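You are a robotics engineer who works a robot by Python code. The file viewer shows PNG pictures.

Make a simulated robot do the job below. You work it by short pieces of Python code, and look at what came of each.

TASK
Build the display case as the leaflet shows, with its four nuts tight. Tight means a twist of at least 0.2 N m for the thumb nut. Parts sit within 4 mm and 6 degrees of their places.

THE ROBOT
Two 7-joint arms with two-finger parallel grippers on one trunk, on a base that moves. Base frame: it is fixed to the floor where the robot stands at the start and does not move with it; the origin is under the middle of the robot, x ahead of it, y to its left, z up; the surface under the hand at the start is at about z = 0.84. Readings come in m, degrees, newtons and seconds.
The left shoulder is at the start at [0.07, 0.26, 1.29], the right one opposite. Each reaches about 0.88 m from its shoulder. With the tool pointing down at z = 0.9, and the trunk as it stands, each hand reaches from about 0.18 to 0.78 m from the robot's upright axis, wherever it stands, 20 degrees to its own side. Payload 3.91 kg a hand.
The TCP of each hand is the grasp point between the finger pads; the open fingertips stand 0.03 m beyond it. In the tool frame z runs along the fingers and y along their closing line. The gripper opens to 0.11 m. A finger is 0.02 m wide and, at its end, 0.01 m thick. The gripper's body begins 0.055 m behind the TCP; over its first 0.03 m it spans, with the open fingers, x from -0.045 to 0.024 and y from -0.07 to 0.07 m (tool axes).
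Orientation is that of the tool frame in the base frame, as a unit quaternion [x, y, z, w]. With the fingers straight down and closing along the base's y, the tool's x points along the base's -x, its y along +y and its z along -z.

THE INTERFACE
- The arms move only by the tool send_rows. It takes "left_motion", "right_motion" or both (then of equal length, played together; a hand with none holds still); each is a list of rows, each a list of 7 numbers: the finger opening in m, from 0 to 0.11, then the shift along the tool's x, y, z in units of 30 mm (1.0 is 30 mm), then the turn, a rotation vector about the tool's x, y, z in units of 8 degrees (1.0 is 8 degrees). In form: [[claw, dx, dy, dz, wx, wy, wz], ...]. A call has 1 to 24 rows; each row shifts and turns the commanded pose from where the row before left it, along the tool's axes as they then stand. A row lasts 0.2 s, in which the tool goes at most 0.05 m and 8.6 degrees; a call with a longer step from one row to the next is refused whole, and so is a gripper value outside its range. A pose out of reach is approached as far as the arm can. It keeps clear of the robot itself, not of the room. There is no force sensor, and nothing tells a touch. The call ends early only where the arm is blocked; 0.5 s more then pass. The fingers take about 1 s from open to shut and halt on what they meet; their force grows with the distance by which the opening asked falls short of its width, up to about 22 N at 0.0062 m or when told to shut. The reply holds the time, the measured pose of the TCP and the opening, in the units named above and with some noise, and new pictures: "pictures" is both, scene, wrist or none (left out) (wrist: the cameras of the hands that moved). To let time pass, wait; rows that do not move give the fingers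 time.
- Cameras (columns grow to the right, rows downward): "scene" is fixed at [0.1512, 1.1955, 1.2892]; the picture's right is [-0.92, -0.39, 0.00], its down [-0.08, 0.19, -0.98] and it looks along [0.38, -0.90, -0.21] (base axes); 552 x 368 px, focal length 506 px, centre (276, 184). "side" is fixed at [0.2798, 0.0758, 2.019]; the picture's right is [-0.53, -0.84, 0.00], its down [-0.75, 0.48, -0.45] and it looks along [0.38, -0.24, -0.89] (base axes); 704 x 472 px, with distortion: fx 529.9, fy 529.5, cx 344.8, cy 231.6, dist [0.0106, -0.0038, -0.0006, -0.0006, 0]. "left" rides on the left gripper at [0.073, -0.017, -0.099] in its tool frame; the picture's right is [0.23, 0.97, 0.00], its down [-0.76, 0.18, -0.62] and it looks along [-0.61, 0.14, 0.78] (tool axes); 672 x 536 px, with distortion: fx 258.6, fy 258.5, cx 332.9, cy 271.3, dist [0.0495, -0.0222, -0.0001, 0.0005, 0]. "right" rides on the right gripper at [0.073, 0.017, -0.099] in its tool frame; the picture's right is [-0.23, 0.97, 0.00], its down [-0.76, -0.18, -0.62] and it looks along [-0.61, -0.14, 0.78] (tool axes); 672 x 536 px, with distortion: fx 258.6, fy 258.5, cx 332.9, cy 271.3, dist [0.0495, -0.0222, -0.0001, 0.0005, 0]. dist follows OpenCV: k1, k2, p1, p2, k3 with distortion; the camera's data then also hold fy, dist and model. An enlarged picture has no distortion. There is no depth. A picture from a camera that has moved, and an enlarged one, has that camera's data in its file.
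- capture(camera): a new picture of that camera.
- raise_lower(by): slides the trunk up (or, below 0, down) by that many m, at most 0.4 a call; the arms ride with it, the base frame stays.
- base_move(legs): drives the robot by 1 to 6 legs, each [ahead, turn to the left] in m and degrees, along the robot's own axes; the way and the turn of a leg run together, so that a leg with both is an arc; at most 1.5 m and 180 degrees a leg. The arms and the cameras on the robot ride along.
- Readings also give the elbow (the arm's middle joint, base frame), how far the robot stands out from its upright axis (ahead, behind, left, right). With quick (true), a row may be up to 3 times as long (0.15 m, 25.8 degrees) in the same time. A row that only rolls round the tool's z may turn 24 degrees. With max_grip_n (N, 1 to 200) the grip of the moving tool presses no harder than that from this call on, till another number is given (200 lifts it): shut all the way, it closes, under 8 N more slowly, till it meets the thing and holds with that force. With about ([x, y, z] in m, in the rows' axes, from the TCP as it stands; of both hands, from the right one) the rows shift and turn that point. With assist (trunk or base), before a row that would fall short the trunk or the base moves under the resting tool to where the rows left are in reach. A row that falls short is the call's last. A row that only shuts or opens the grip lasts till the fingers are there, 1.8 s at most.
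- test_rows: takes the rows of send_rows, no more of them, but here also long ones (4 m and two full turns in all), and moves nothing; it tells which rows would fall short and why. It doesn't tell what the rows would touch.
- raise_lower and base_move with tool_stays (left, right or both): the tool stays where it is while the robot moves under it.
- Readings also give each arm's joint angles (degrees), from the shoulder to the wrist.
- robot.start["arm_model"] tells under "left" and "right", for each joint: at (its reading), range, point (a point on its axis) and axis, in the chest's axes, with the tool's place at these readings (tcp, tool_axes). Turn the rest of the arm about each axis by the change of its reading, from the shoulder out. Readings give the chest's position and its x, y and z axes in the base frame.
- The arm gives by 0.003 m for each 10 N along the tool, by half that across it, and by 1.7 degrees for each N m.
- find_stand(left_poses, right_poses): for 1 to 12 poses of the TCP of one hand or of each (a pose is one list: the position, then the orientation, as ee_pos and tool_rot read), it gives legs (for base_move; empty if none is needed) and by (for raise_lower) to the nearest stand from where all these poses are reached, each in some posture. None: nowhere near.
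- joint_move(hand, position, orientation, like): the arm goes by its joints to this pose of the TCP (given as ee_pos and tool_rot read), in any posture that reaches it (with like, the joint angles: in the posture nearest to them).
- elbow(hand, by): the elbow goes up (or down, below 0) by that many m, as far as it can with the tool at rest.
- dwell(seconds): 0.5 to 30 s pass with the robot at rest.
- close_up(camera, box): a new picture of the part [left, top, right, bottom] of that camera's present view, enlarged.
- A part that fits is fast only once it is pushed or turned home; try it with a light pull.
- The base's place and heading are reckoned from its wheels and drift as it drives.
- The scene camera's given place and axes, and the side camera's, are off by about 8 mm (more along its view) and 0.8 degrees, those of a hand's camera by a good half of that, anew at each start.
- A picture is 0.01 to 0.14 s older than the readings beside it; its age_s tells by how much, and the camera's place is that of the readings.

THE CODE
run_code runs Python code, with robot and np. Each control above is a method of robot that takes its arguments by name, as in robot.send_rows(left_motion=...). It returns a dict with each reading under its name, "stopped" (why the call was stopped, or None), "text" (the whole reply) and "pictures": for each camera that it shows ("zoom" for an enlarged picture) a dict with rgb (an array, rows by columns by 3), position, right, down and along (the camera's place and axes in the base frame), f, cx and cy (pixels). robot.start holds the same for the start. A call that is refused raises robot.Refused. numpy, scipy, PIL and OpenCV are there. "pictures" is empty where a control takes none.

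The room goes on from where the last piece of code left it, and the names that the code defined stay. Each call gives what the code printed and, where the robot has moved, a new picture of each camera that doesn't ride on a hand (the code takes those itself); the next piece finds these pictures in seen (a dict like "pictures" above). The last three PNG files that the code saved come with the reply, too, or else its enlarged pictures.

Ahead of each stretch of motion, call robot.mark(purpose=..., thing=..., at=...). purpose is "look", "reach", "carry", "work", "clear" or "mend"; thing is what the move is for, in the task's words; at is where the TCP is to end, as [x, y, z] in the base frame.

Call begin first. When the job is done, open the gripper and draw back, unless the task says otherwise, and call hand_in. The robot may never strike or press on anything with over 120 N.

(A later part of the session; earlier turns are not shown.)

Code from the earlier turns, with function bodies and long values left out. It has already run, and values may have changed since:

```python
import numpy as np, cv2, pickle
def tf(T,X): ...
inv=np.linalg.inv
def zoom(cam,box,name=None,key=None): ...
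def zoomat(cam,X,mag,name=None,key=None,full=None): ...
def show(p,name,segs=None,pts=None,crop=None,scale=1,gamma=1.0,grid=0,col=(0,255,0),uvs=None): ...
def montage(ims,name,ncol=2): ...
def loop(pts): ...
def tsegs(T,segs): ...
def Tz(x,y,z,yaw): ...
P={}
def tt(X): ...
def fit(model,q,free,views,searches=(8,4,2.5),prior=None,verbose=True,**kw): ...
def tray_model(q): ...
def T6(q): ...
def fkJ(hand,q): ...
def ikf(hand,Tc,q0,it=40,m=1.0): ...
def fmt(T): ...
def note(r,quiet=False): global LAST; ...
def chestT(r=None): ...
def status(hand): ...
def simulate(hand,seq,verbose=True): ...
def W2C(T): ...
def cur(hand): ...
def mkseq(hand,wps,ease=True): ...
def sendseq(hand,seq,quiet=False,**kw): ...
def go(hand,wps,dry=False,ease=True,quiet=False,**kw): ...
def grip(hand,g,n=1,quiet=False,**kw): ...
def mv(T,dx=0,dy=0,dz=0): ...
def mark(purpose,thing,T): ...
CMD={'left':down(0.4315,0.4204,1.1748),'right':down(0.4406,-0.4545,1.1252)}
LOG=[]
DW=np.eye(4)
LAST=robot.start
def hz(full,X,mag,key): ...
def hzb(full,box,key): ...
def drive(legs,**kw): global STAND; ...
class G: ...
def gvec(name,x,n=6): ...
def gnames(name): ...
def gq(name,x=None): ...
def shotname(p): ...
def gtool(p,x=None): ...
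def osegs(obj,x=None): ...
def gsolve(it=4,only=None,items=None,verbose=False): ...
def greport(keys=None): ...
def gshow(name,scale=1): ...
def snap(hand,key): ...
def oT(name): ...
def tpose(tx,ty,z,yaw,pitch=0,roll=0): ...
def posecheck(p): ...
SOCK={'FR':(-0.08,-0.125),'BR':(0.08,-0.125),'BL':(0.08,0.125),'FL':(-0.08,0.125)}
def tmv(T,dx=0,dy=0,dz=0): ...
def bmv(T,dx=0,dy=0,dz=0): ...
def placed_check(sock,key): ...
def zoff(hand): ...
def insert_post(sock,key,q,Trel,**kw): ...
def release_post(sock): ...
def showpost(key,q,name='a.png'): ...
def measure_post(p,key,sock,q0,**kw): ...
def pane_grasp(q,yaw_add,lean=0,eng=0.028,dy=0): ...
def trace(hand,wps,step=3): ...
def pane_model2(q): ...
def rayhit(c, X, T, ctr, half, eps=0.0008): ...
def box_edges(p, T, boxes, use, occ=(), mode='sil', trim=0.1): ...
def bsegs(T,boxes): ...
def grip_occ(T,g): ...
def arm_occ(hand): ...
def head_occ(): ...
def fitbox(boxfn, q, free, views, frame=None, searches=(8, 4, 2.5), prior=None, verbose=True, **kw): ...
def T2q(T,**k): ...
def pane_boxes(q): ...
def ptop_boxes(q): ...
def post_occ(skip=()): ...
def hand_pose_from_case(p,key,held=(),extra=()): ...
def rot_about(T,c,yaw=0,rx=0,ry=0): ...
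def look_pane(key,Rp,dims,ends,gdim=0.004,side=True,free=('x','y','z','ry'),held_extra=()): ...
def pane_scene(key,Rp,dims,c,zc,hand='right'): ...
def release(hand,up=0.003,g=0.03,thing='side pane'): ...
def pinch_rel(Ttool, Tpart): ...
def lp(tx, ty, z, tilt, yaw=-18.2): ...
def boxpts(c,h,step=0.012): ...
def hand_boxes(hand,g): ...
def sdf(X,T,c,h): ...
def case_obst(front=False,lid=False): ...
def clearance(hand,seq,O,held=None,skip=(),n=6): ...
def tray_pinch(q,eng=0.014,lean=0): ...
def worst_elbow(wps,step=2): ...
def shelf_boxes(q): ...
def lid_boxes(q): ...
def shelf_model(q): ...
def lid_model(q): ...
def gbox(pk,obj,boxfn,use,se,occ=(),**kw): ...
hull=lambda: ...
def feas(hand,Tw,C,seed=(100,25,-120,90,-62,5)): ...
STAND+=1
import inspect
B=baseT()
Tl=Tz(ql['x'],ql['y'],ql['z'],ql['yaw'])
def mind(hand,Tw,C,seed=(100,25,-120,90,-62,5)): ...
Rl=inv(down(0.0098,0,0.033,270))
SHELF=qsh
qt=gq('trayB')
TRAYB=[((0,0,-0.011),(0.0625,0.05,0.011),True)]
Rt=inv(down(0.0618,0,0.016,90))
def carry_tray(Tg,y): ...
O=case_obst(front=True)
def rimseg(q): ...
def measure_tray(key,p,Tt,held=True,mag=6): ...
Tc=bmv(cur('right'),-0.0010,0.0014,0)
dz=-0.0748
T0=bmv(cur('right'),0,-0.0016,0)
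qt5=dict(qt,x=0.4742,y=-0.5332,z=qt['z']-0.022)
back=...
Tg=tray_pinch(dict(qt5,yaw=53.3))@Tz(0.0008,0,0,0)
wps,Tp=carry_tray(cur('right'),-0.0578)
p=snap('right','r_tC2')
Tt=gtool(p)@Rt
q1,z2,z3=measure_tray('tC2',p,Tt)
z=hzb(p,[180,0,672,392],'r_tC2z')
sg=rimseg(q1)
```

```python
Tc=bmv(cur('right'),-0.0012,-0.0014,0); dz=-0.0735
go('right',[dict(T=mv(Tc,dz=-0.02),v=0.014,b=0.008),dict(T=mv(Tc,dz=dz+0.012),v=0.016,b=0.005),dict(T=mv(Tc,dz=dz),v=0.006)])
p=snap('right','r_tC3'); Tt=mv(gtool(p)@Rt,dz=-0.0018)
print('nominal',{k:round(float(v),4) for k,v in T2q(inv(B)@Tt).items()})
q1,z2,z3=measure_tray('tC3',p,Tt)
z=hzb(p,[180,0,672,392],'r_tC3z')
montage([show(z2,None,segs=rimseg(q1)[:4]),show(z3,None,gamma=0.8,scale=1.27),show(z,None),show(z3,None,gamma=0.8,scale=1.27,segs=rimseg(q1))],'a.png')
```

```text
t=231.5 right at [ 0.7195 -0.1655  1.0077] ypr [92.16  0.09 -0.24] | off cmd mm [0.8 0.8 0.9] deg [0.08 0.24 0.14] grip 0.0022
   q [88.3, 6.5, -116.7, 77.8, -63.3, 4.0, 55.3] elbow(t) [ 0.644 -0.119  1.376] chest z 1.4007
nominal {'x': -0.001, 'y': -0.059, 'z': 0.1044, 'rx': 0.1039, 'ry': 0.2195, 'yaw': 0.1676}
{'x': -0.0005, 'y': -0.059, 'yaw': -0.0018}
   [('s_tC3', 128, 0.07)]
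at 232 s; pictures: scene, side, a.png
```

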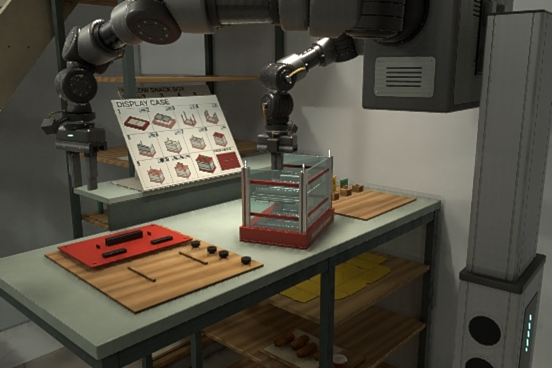

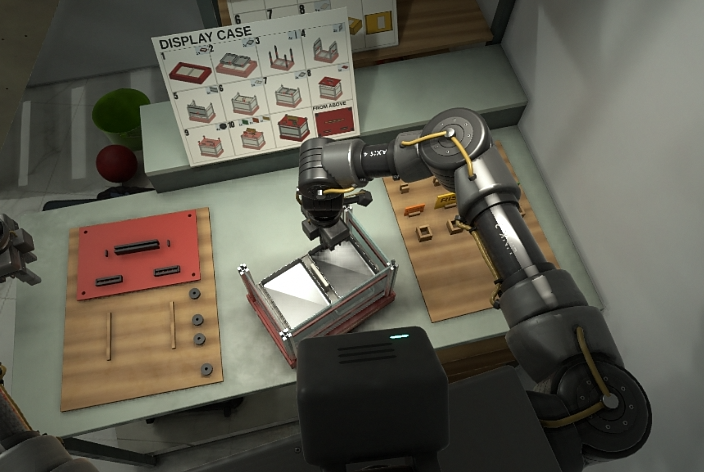

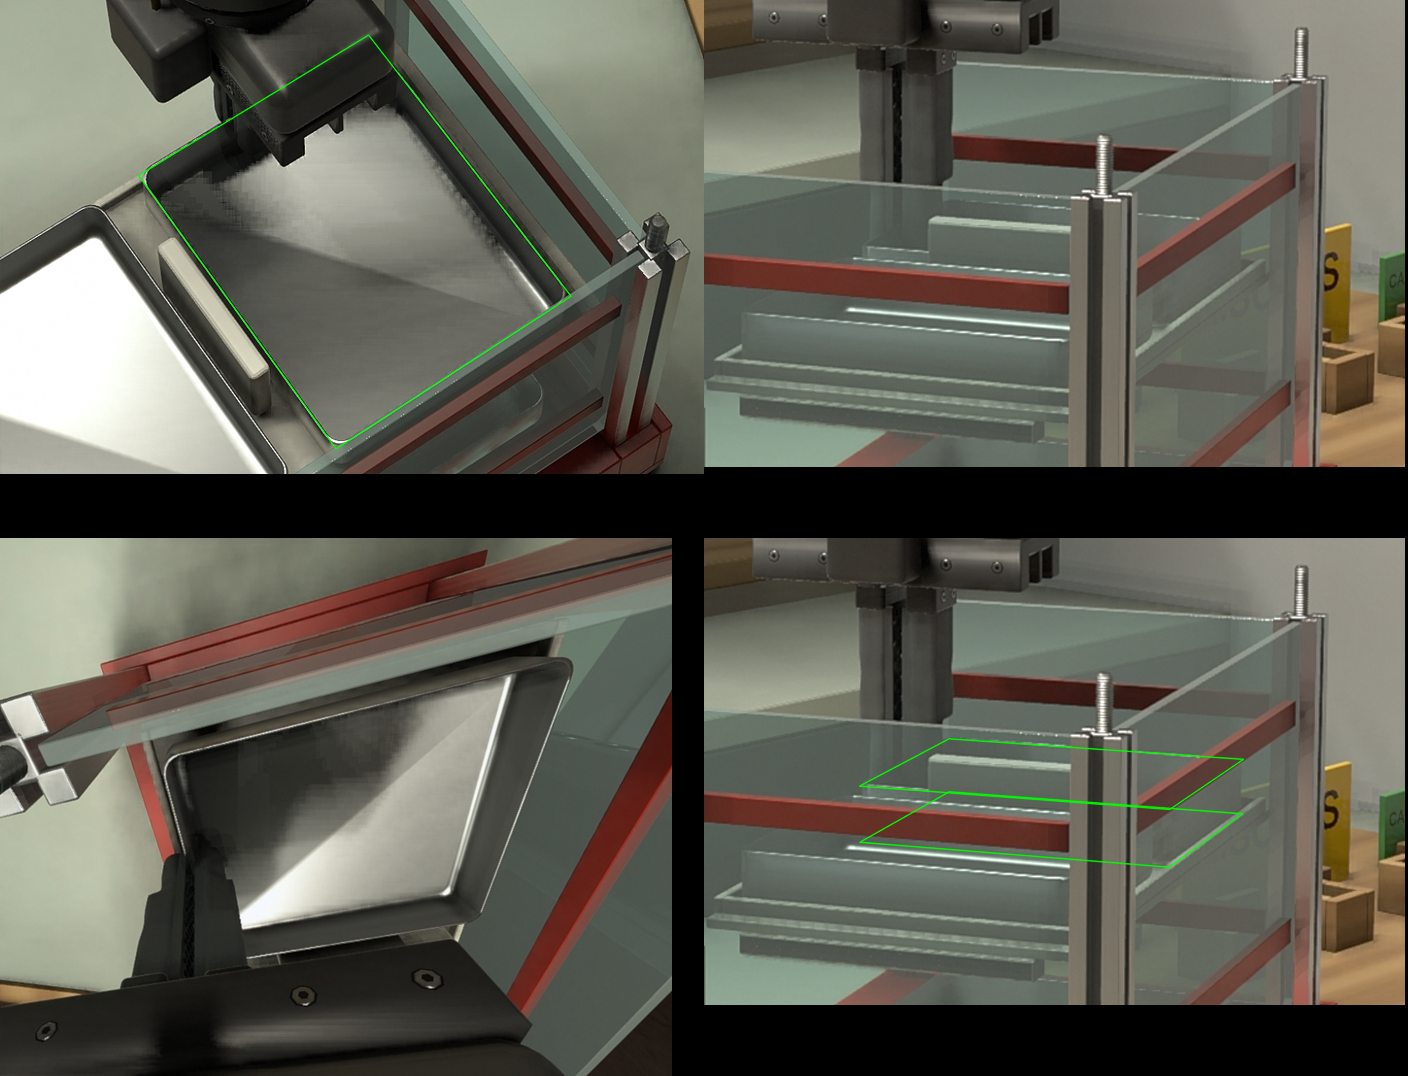

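```python
C_now=DW@chestT(); ax=C_now[:2,3]; C_new=Tz(ax[0],ax[1],1.29,-28); print(tt(C_now[:3,3]),C_now[2,3])
q0=np.array(LAST['right_joint angles'])
for tx in(0.66,0.72,0.78):
  for ty in(-0.24,-0.28,-0.32):
    for z in(1.0,1.06):
        Ta=tpose(tx,ty,z,75); Tb=C_now@inv(C_new)@Ta
        T0=cur('right'); wps=[dict(T=mv(T0,dz=0.112),v=0.03,b=0.03),dict(T=Tb,v=0.04)]
        q=q0.copy()
        for N,g in mkseq('right',wps): q,e=ikf('right',inv(chestT())@N,q,m=3)
        el=tt(tf(C_new,fkJ('right',q)[2][3]))
        print(tx,ty,z,'now',tt(Tb[:3,3]).round(3),'e %.4f'%e,q.round(0),'elbow after',el.round(3))
```

```text
[0.1784 0.1279 1.4007] 1.4007
0.66 -0.24 1.0 now [ 0.73  -0.124  1.11 ] e 0.0000 [ 102.   35. -116.   99.  -70.    7.   50.] elbow after [ 0.49  -0.385  1.343]
0.66 -0.24 1.06 now [ 0.73  -0.124  1.17 ] e 0.0000 [ 108.   36. -114.  100.  -75.   12.   50.] elbow after [ 0.48  -0.386  1.379]
0.66 -0.28 1.0 now [ 0.738 -0.163  1.11 ] e 0.0000 [ 103.   39. -118.   96.  -69.    8.   43.] elbow after [ 0.473 -0.403  1.344]
0.66 -0.28 1.06 now [ 0.738 -0.163  1.17 ] e 0.0000 [ 109.   39. -116.   97.  -75.   13.   44.] elbow after [ 0.463 -0.403  1.379]
0.66 -0.32 1.0 now [ 0.747 -0.202  1.11 ] e 0.0000 [ 103.   42. -120.   92.  -69.    9.   37.] elbow after [ 0.458 -0.417  1.344]
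0.66 -0.32 1.06 now [ 0.747 -0.202  1.17 ] e 0.0000 [ 110.   42. -118.   94.  -75.   14.   37.] elbow after [ 0.449 -0.417  1.378]
0.72 -0.24 1.0 now [ 0.788 -0.11   1.11 ] e 0.0000 [ 101.   27. -118.   82.  -69.   13.   41.] elbow after [ 0.52  -0.345  1.342]
0.72 -0.24 1.06 now [ 0.788 -0.11   1.17 ] e 0.0000 [ 107.   28. -117.   83.  -73.   17.   41.] elbow after [ 0.511 -0.345  1.378]
0.72 -0.28 1.0 now [ 0.797 -0.149  1.11 ] e 0.0000 [ 101.   30. -120.   79.  -68.   14.   36.] elbow after [ 0.509 -0.361  1.342]
0.72 -0.28 1.06 now [ 0.797 -0.149  1.17 ] e 0.0000 [ 107.   31. -119.   80.  -73.   18.   35.] elbow after [ 0.5   -0.361  1.378]
0.72 -0.32 1.0 now [ 0.806 -0.189  1.11 ] e 0.0000 [ 102.   33. -122.   75.  -68.   16.   30.] elbow after [ 0.499 -0.374  1.341]
0.72 -0.32 1.06 now [ 0.806 -0.188  1.17 ] e 0.0000 [ 108.   33. -121.   76.  -73.   20.   29.] elbow after [ 0.491 -0.374  1.377]
0.78 -0.24 1.0 now [ 0.847 -0.097  1.11 ] e 0.0000 [  99.   17. -123.   60.  -68.   22.   31.] elbow after [ 0.552 -0.288  1.332]
0.78 -0.24 1.06 now [ 0.847 -0.097  1.17 ] e 0.0000 [ 105.   18. -122.   61.  -72.   26.   30.] elbow after [ 0.545 -0.287  1.369]
0.78 -0.28 1.0 now [ 0.855 -0.136  1.11 ] e 0.0000 [  99.   20. -125.   56.  -67.   24.   26.] elbow after [ 0.546 -0.301  1.33 ]
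0.78 -0.28 1.06 now [ 0.855 -0.136  1.17 ] e 0.0000 [ 105.   20. -125.   57.  -72.   28.   25.] elbow after [ 0.54  -0.3    1.367]
0.78 -0.32 1.0 now [ 0.864 -0.175  1.11 ] e 0.0000 [  99.   21. -128.   51.  -67.   28.   20.] elbow after [ 0.542 -0.31   1.326]
0.78 -0.32 1.06 now [ 0.864 -0.175  1.17 ] e 0.0000 [ 105.   21. -128.   52.  -72.   31.   19.] elbow after [ 0.537 -0.308  1.363]
at 232 s; pictures: none, as the robot has not moved
```

```python
st=-1
for l in LOG:
    if l['stand']!=st: st=l['stand']; print(st,l['time'],l['robot x, y, heading'],l['stands out'],l['chest position'])
Ta=tpose(0.76,-0.29,1.0,62); Tb=C_now@inv(C_new)@Ta; print(fmt(Tb),tt(Tb[:3,3]))
T0=cur('right')
wps=[dict(T=mv(T0,dz=0.125),v=0.03,b=0.025),dict(T=Tb,v=0.04)]
clearance('right',mkseq('right',wps),O); simulate('right',mkseq('right',wps))
```

```text
0 2.0 [0.0004, -0.001, -0.1] [0.496, 0.284, 0.615, 0.62] [0.0007, -0.0, 1.3993]
1 10.3 [0.1146, 0.0387, 35.3] [0.485, 0.284, 0.613, 0.685] [0.1117, 0.0354, 1.3996]
2 12.8 [0.2104, 0.0648, 0.7] [0.486, 0.284, 0.612, 0.685] [0.2144, 0.0677, 1.399]
3 186.4 [0.2167, 0.0693, -14.9] [0.528, 0.284, 0.613, 0.646] [0.2138, 0.0691, 1.3968]
[ 0.7472 -0.4086  1.1104] ypr [74.84 -0.   -0.02] [ 0.8382 -0.1504  1.1104]
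closest: [('tip1', 'shelf', 15, 0), ('tip-1', 'shelf', 15, 0), ('tip-1', 'studBR', 30, 8), ('tip1', 'studBR', 32, 8), ('cam', 'studBR', 32, 0), ('body', 'studBR', 39, 0)]
sim: rows 15 worst 0.0 end q [  99.   24. -121.   63.  -69.   19.   40.] min elbow ty -0.239
at 232 s; pictures: none, as the robot has not moved
```

```python
mark('clear','tray',Tb)
grip('right',0.02,quiet=True)
go('right',wps)
p=snap('right','r_park')
qa,z2,z3=measure_tray('tD1',p,B@Tz(-0.0005,0.0575,0.104,0))
qb_,z4,z5=measure_tray('tD2',p,B@Tz(-0.0005,-0.059,0.104,0))
zc=zoomat('side',tf(B,[0,0,0.11]),3.5,key='s_tD')
montage([show(zc,None,segs=rimseg(qa)[:4]+rimseg(qb_)[:4]),show(z3,None,gamma=0.8,scale=1.27),show(p,None),show(zc,None)],'a.png')
```

```text
t=235.8 right at [ 0.7448 -0.4079  1.1112] ypr [74.69 -0.09 -0.07] | off cmd mm [-2.4  0.7  0.8] deg [-0.08  0.07 -0.15] grip 0.0202
   q [100.5, 24.4, -123.2, 64.2, -67.7, 20.9, 41.2] elbow(t) [ 0.623 -0.239  1.447] chest z 1.398
{'x': 0.0013, 'y': 0.0552, 'yaw': 0.0122}
   [('s_tD1', 173, 0.19)]
{'x': -0.0001, 'y': -0.0604, 'yaw': -0.017}
   [('s_tD2', 179, 0.27)]
at 236 s; pictures: scene, side, a.png
```

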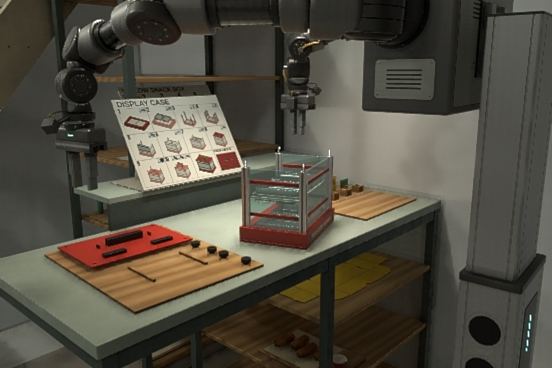

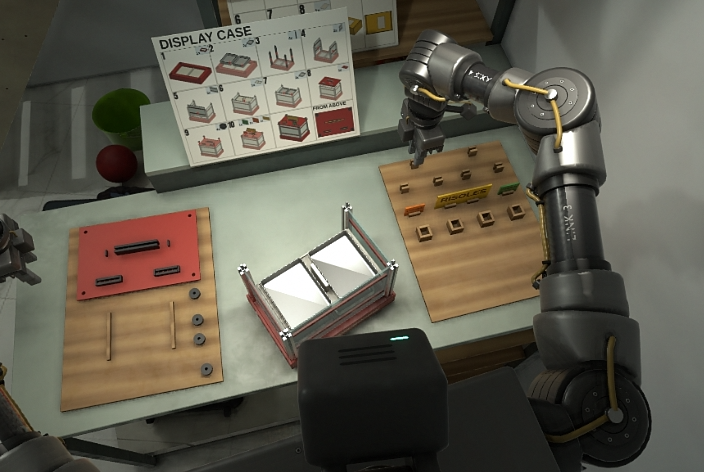

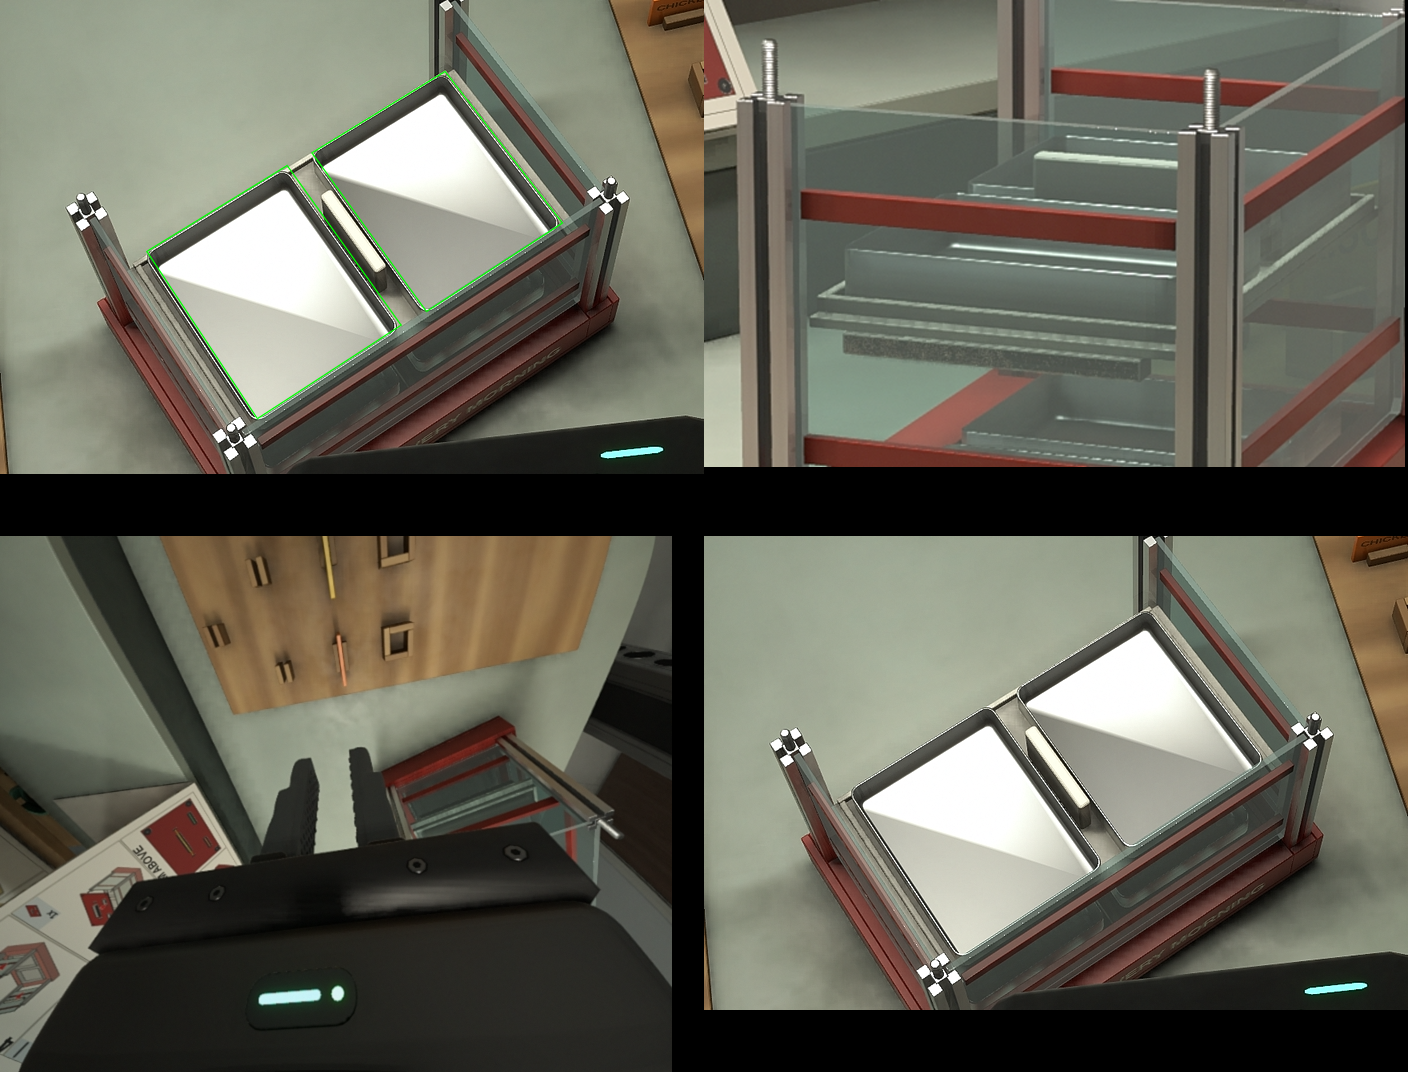

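```python
ims=[]
for k,y in(('s_tD1',0.0575),('s_tD2',-0.0585)):
    q=dict(x=-0.0004,y=y,z=0.104,rx=0,ry=0,yaw=0,L=0.1238,W=0.0987)
    q1,E=fit(rimseg,q,['x','y','yaw'],[(k,[(j,0.12,0.88,'bright') for j in range(4)])],searches=(2.5,2))
    ims.append(show(P[k],None,segs=rimseg(q1)[:4],crop=(100,0,620,474),scale=1.35)); ims.append(show(P[k],None,crop=(100,0,620,474),scale=1.35))
montage(ims,'a.png')
qsh2,_=fitbox(shelf_boxes,SHELF,['x','y'],[('s_tD',[(1,'vis')],post_occ())],frame=B,searches=(3,2.5))
```

```text
{'x': 0.0, 'y': 0.0574, 'yaw': 0.0711}
   [('s_tD1', 163, 0.27)]
{'x': -0.0007, 'y': -0.059, 'yaw': 0.0251}
   [('s_tD2', 182, 0.3)]
{'x': -0.001, 'y': -0.0002}
   [('s_tD', 62, 0.32)]
at 236 s; pictures: a.png
```

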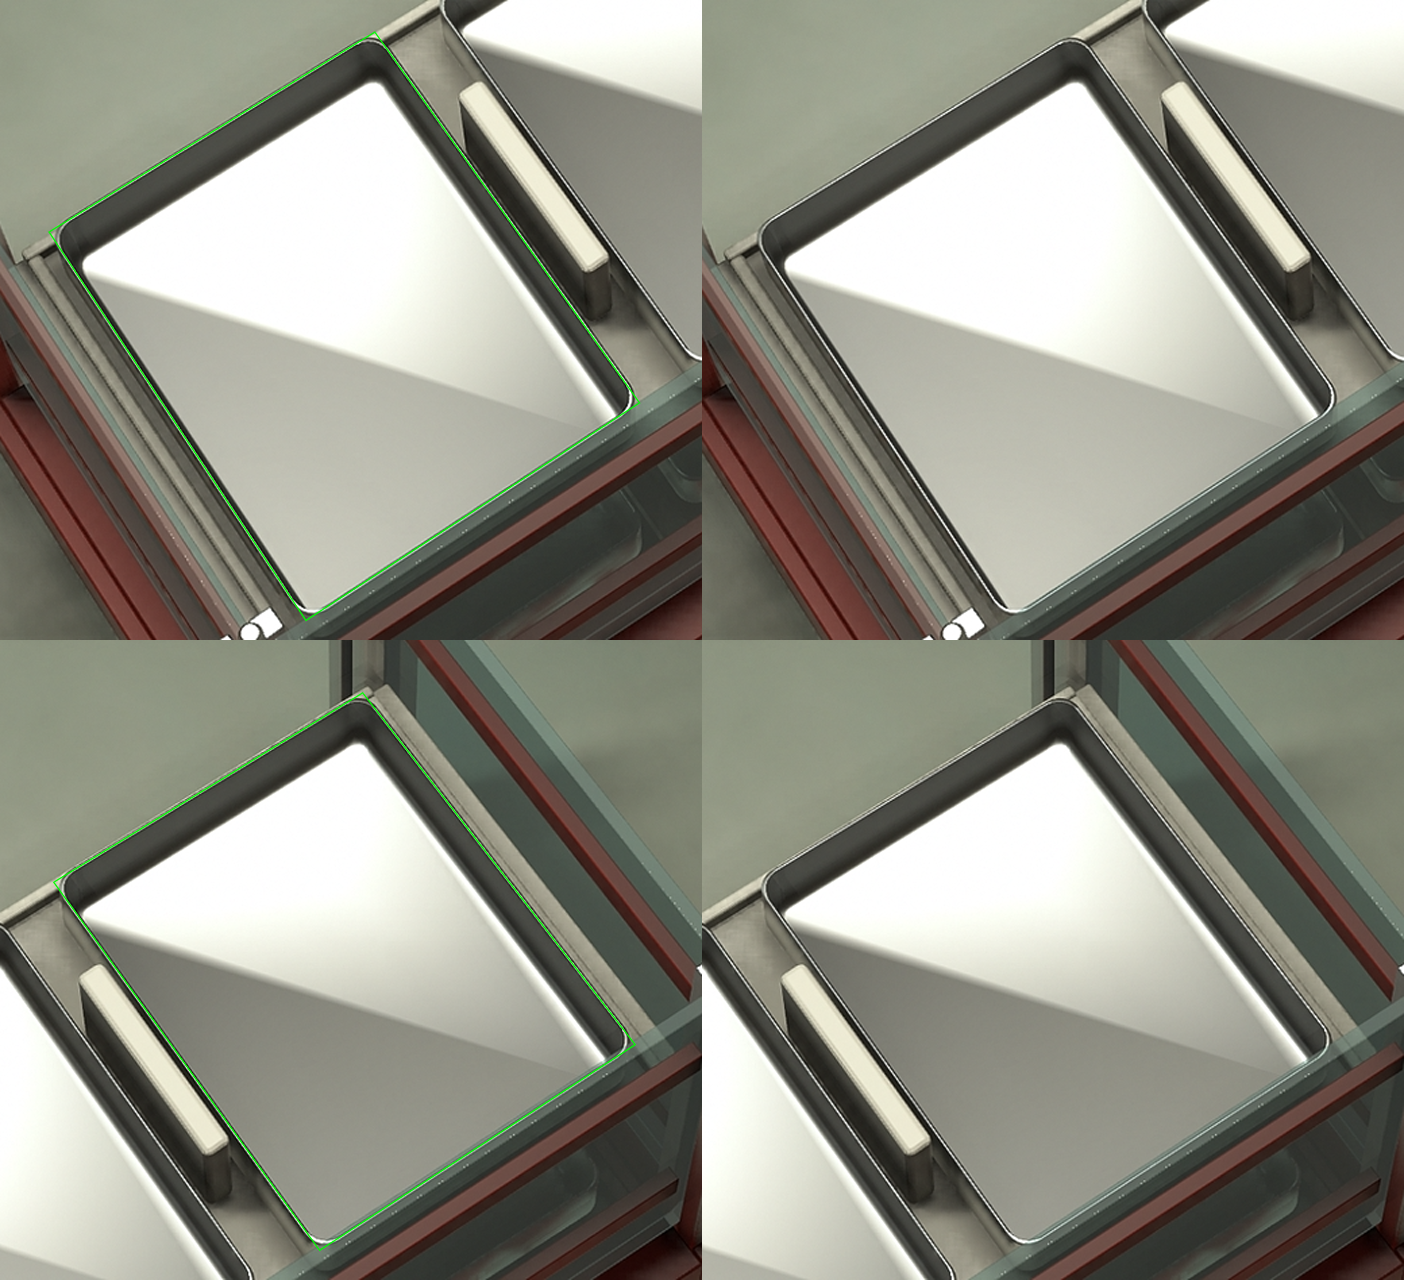

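```python
a=zoom('side',[255,55,365,128],key='lf8'); b=zoom('side',[185,108,285,175],key='lf9'); c=zoom('side',[270,92,370,159],key='lf11')
p=P['r_park']; z=hzb(p,[240,0,440,160],'r_signs0')
montage([show(a,None),show(b,None),show(c,None),show(z,None)],'a.png')
```

```text
at 236 s; pictures: a.png
```

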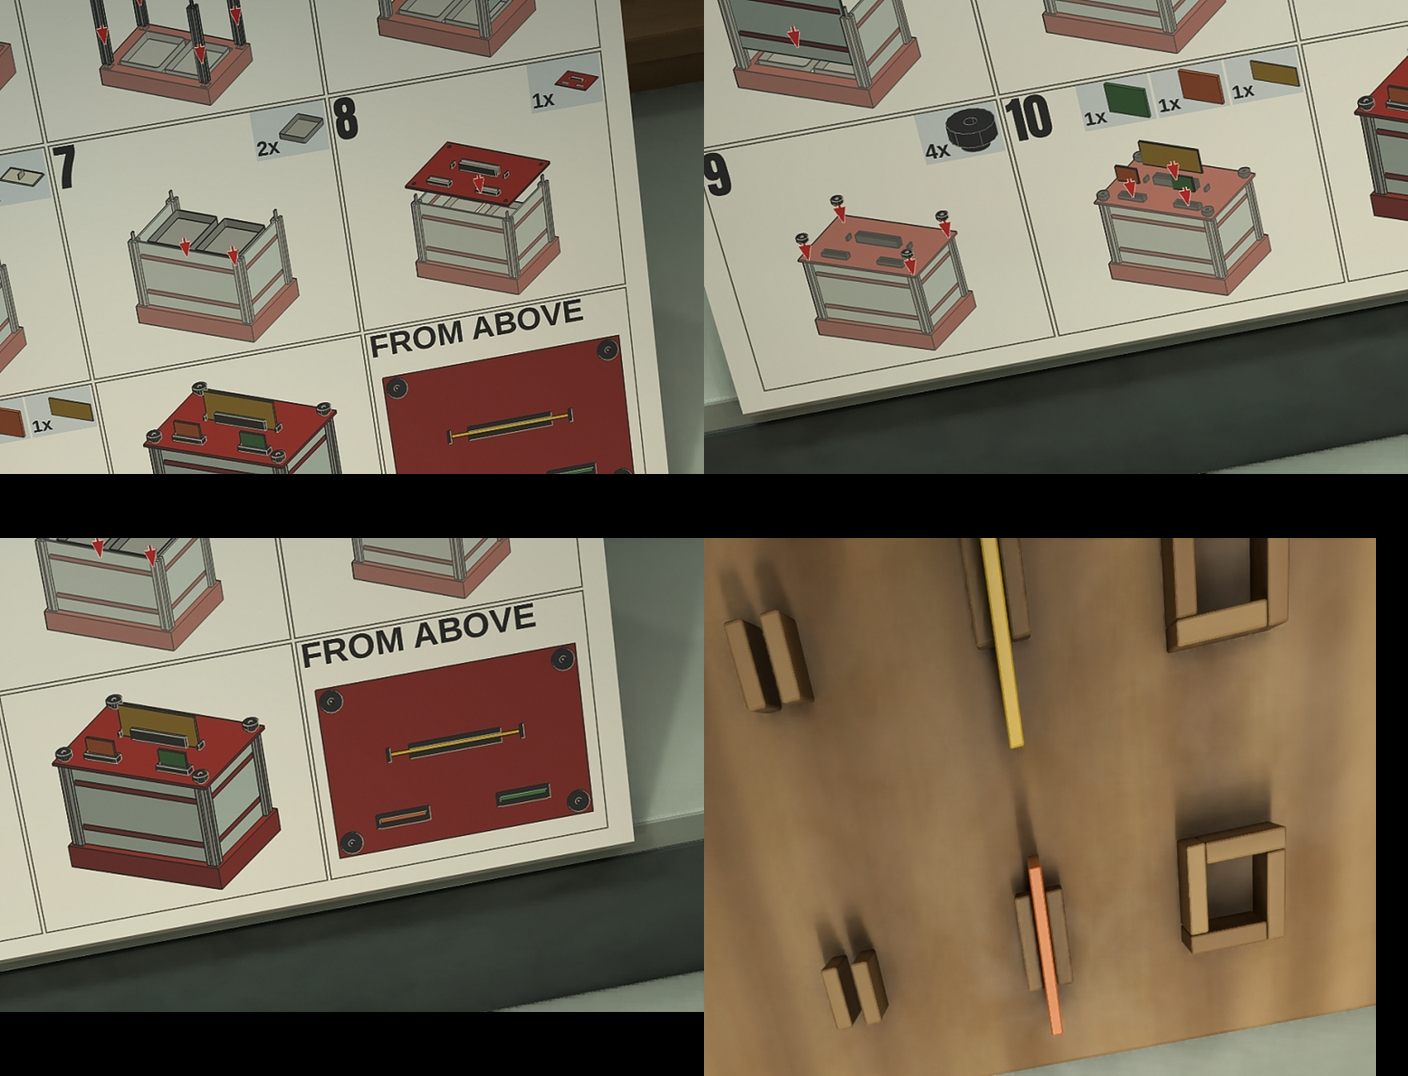

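```python
print(LAST['stands out'],LAST['robot x, y, heading'])
hd=np.degrees(np.arctan2(*(DW@chestT())[1::-1,0])); print(hd)
mark('reach','lid',Tl@inv(Rl))
r=drive([[0.0,float(-28-hd)]])
print(LAST['stands out'],LAST['robot x, y, heading'],LAST['chest position'])
status('left'); status('right')
```

```text
[0.698, 0.284, 0.581, 0.476] [0.2167, 0.0693, -14.9]
-15.16411684287882
time: 237.7
left_ee_pos: [0.999, 0.1979, 1.0728]
left_tool_rot: [0.827, 0.562, -0.001, 0.0]
left_grip_width: 0.0402
left_joint angles: [93.8, 33.8, -124.2, 45.9, -67.9, 24.2, 22.3]
left_elbow: [0.7787, 0.2762, 1.3995]
right_ee_pos: [0.6321, -0.5133, 1.112]
right_tool_rot: [-0.514, 0.858, 0.0, 0.0]
right_grip_width: 0.0202
right_joint angles: [100.5, 24.3, -123.2, 64.0, -67.7, 20.9, 41.1]
right_elbow: [0.4047, -0.4808, 1.4477]
trunk travel left (down, up): [-0.908, 0.032]
robot x, y, heading: [0.2118, 0.0665, -27.8]
stands out: [0.699, 0.284, 0.582, 0.474]
chest position: [0.2146, 0.07, 1.3973]
chest axes: [[0.8825, -0.4702, -0.0002], [0.4702, 0.8825, -0.0009], [0.0006, 0.0008, 1.0]]
[0.699, 0.284, 0.582, 0.474] [0.2118, 0.0665, -27.8] [0.2146, 0.07, 1.3973]
t=237.7 left at [0.9958 0.1956 1.0728] ypr [-111.55    0.09    0.06] | off cmd mm [-1.  -1.7 -2.2] deg [-0.08  0.08  0.26] grip 0.0402
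   q [93.8, 33.8, -124.2, 45.9, -67.9, 24.2, 22.3] elbow(t) [0.649 0.506 1.4  ] chest z 1.3973
t=237.7 right at [ 0.6296 -0.516   1.112 ] ypr [61.9 -0.  -0. ] | off cmd mm [ 0.4 -2.3  1.6] deg [-0.01 -0.02 -0.1 ] grip 0.0202
   q [100.5, 24.3, -123.2, 64.0, -67.7, 20.9, 41.1] elbow(t) [ 0.535 -0.331  1.448] chest z 1.3973
at 238 s; pictures: scene, side
```

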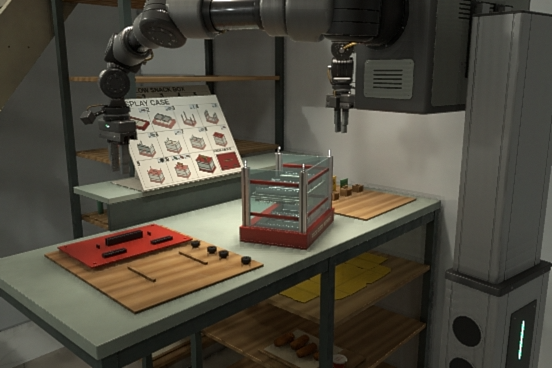

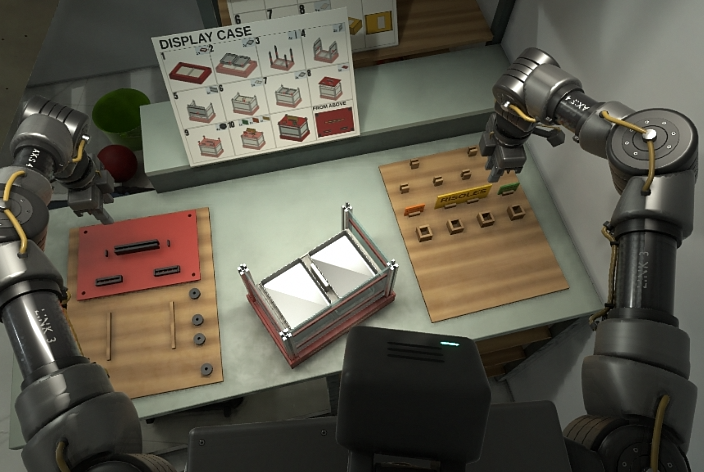

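```python
pl=snap('left','l_lid0'); hzb(pl,[150,0,520,295],'l_lid0z')
pr=snap('right','r_sg1'); hzb(pr,[240,0,520,224],'r_sg1z'); hzb(pr,[300,0,440,112],'r_sg1y')
def lift(by):
    r=robot.raise_lower(by=float(by))
    for h in CMD: CMD[h]=mv(CMD[h],dz=by)
    note(r); status('left'); status('right'); return r
r=lift(-0.107)
pl=snap('left','l_lid1'); z=hzb(pl,[60,0,600,430],'l_lid1z')
pr=snap('right','r_sg2'); z2=hzb(pr,[200,0,520,255],'r_sg2z')
ql=gq('lid')
montage([show(P['l_lid0z'],None,segs=osegs('lid')),show(z,None,segs=osegs('lid')),show(P['r_sg1z'],None),show(z2,None)],'a.png')
```

```text
t=239.6 left at [0.9932 0.1944 0.9685] ypr [-111.55    0.16   -0.03] | off cmd mm [-3.6 -2.8  0.5] deg [-0.18  0.02  0.26] grip 0.0402
   q [94.1, 33.8, -124.6, 46.2, -67.6, 24.4, 22.6] elbow(t) [0.645 0.507 1.295] chest z 1.2903
t=239.6 right at [ 0.6286 -0.517   1.0061] ypr [61.9   0.16 -0.04] | off cmd mm [-0.6 -3.3  2.7] deg [ 0.15 -0.06 -0.1 ] grip 0.0202
   q [100.6, 24.3, -123.2, 64.1, -67.8, 21.0, 41.1] elbow(t) [ 0.527 -0.326  1.34 ] chest z 1.2903
at 240 s; pictures: scene, side, a.png
```

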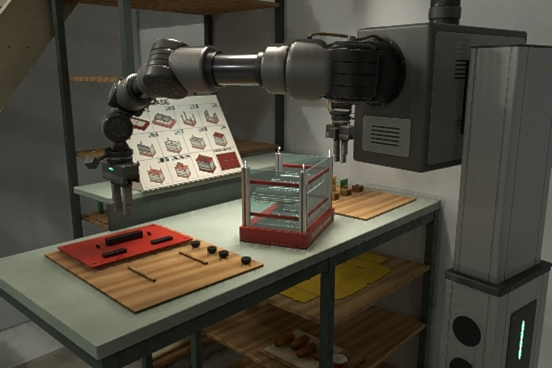

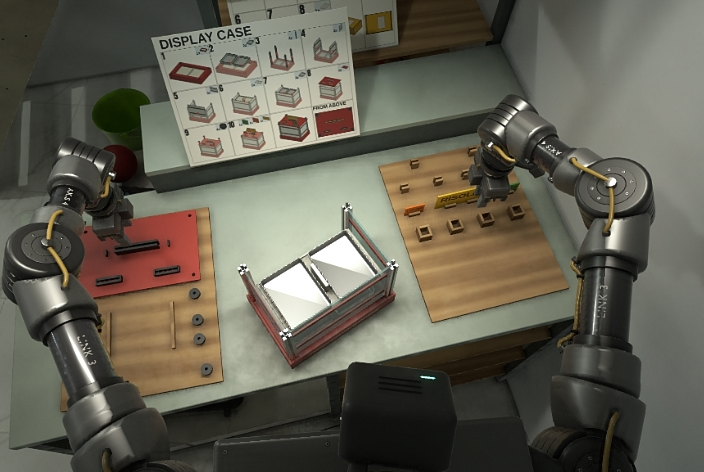

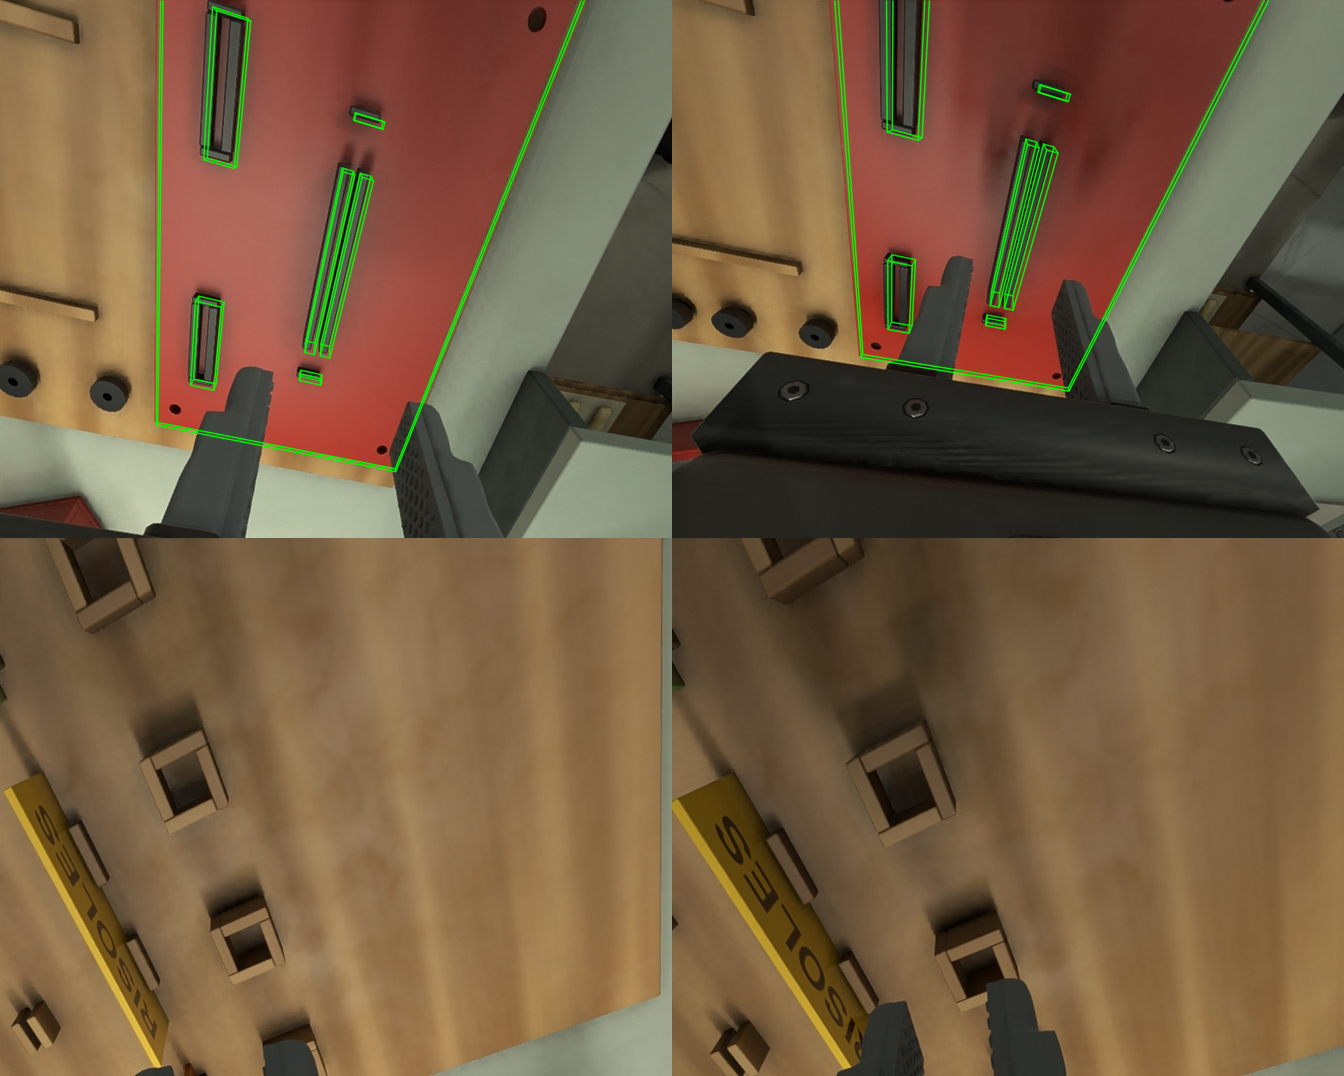

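```python
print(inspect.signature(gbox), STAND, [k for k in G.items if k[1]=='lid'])
print({k:G.prior.get(k) for k in gnames('lid')})
zs=zoomat('side',tf(oT('lid'),[0,0,0]),4,key='s_lid1')
h1=hz(pl,tf(oT('lid'),[0.01,0.0,0.01]),3,'l_lid1r')
montage([show(pl,None,segs=osegs('lid')),show(P['l_lid0'],None,segs=osegs('lid')),show(zs,None,segs=osegs('lid')),show(h1,None,gamma=0.7)],'a.png')
```

```text
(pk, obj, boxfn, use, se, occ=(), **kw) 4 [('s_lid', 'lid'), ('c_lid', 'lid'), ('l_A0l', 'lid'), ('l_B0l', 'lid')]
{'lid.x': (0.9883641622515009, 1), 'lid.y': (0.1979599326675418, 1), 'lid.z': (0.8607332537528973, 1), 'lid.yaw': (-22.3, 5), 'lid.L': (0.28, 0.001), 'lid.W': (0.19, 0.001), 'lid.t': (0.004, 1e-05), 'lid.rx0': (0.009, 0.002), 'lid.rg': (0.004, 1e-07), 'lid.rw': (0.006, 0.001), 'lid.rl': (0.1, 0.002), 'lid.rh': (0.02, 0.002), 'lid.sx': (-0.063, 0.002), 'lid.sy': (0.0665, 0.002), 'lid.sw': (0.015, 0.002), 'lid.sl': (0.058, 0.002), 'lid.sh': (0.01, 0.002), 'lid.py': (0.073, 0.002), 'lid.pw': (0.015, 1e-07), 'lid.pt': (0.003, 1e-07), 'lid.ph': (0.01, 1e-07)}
at 240 s; pictures: a.png
```

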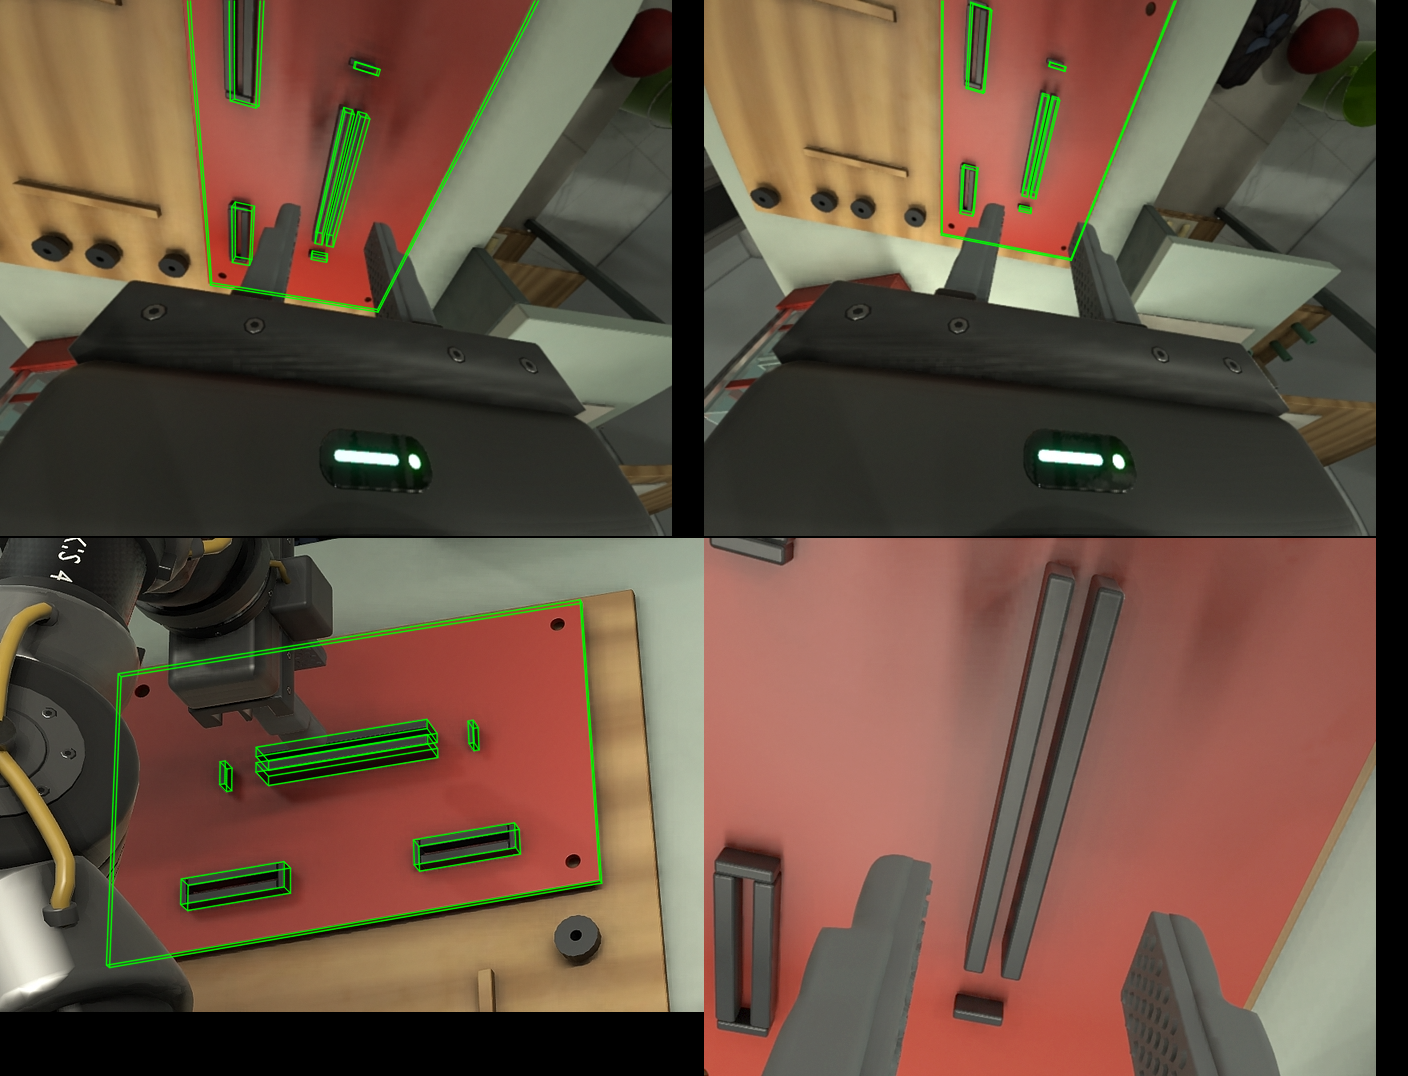

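```python
h2=hz(pl,tf(oT('lid'),[-0.065,0.05,0.0]),3,'l_lid1s'); h3=hz(pl,tf(oT('lid'),[-0.04,-0.1,0.0]),4,'l_lid1h')
use=[0,(1,'vis'),(2,'vis'),3,4,5,6]
for se in(10,5,3):
    for k in('l_lid0z','l_lid1z','l_lid1r','l_lid1s','l_lid1h'):
        pk=P[k]; gbox(k,'lid',lid_boxes,use,se,occ=grip_occ(gtool(pk),pk['grip']))
    gbox('s_lid1','lid',lid_boxes,use,min(se,4),occ=arm_occ('left'))
    gsolve(2,only=['D4','lid.',shotname(P['l_lid0']),shotname(P['l_lid1'])])
gshow('lid'); gshow('D4'); print(gvec('D3',G.x,3)); greport([k for k in G.items if k[1]=='lid']); posecheck(P['l_lid0']); posecheck(P['l_lid1'])
def circ(c,r,z,n=24): return loop([(c[0]+r*np.cos(a),c[1]+r*np.sin(a),z) for a in np.linspace(0,2*np.pi,n,endpoint=False)])
hs=tsegs(oT('lid'),sum([circ(c,0.004,0) for c in SOCK.values()],[]))
hn=hz(pl,[0.76,0.15,0.86],5,'l_nuts1')
zh=zoomat('side',tf(oT('lid'),[0,-0.11,0]),6,key='s_lid1h')
montage([show(h3,None,segs=osegs('lid')+hs),show(zh,None,segs=osegs('lid')+hs),show(hn,None,gamma=0.6),show(h2,None,segs=osegs('lid')+hs,gamma=0.7)],'a.png')
```

```text
lid x=0.9882(0.0001) y=0.1984(0.0000) z=0.8620(0.0000) yaw=-21.7965(0.0178) L=0.2793(0.0001) W=0.1917(0.0001) t=0.0040(0.0000) rx0=0.0094(0.0001) rw=0.0060(0.0000) rl=0.0992(0.0000) rh=0.0193(0.0001) sx=-0.0628(0.0001) sy=0.0659(0.0000) sw=0.0156(0.0001) sl=0.0583(0.0001) sh=0.0101(0.0001) py=0.0724(0.0000)
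D4 0=-0.0002(0.0005) 1=-0.0056(0.0006) 2=0.0056(0.0013)
[-0.0029 -0.0027  0.001 ]
[('s_lid', 'lid', 511, 0.4), ('c_lid', 'lid', 358, 0.56), ('l_A0l', 'lid', 108, 0.09), ('l_B0l', 'lid', 344, 0.28), ('l_lid0z', 'lid', 445, 0.84), ('l_lid1z', 'lid', 319, 0.95), ('l_lid1r', 'lid', 307, 1.29), ('l_lid1s', 'lid', 96, 1.16), ('l_lid1h', 'lid', 148, 1.06), ('s_lid1', 'lid', 285, 0.39)]
vs cmd: read [-1.  -1.7 -2.2] mm [-0.08  0.08  0.26] deg | cam [-1.8 -0.6 -2. ] mm [-0.09  0.14  0.14] deg | fit [-1.2 -1.7 -1.2] mm [-0.27  0.12 -0.13] deg
vs cmd: read [-3.6 -2.8  0.5] mm [-0.18  0.02  0.26] deg | cam [-3.  -1.2 -0.6] mm [-0.08 -0.08  0.11] deg | fit [-3.5 -1.2  0.7] mm [-0.42 -0.24  0.5 ] deg
at 240 s; pictures: a.png
```

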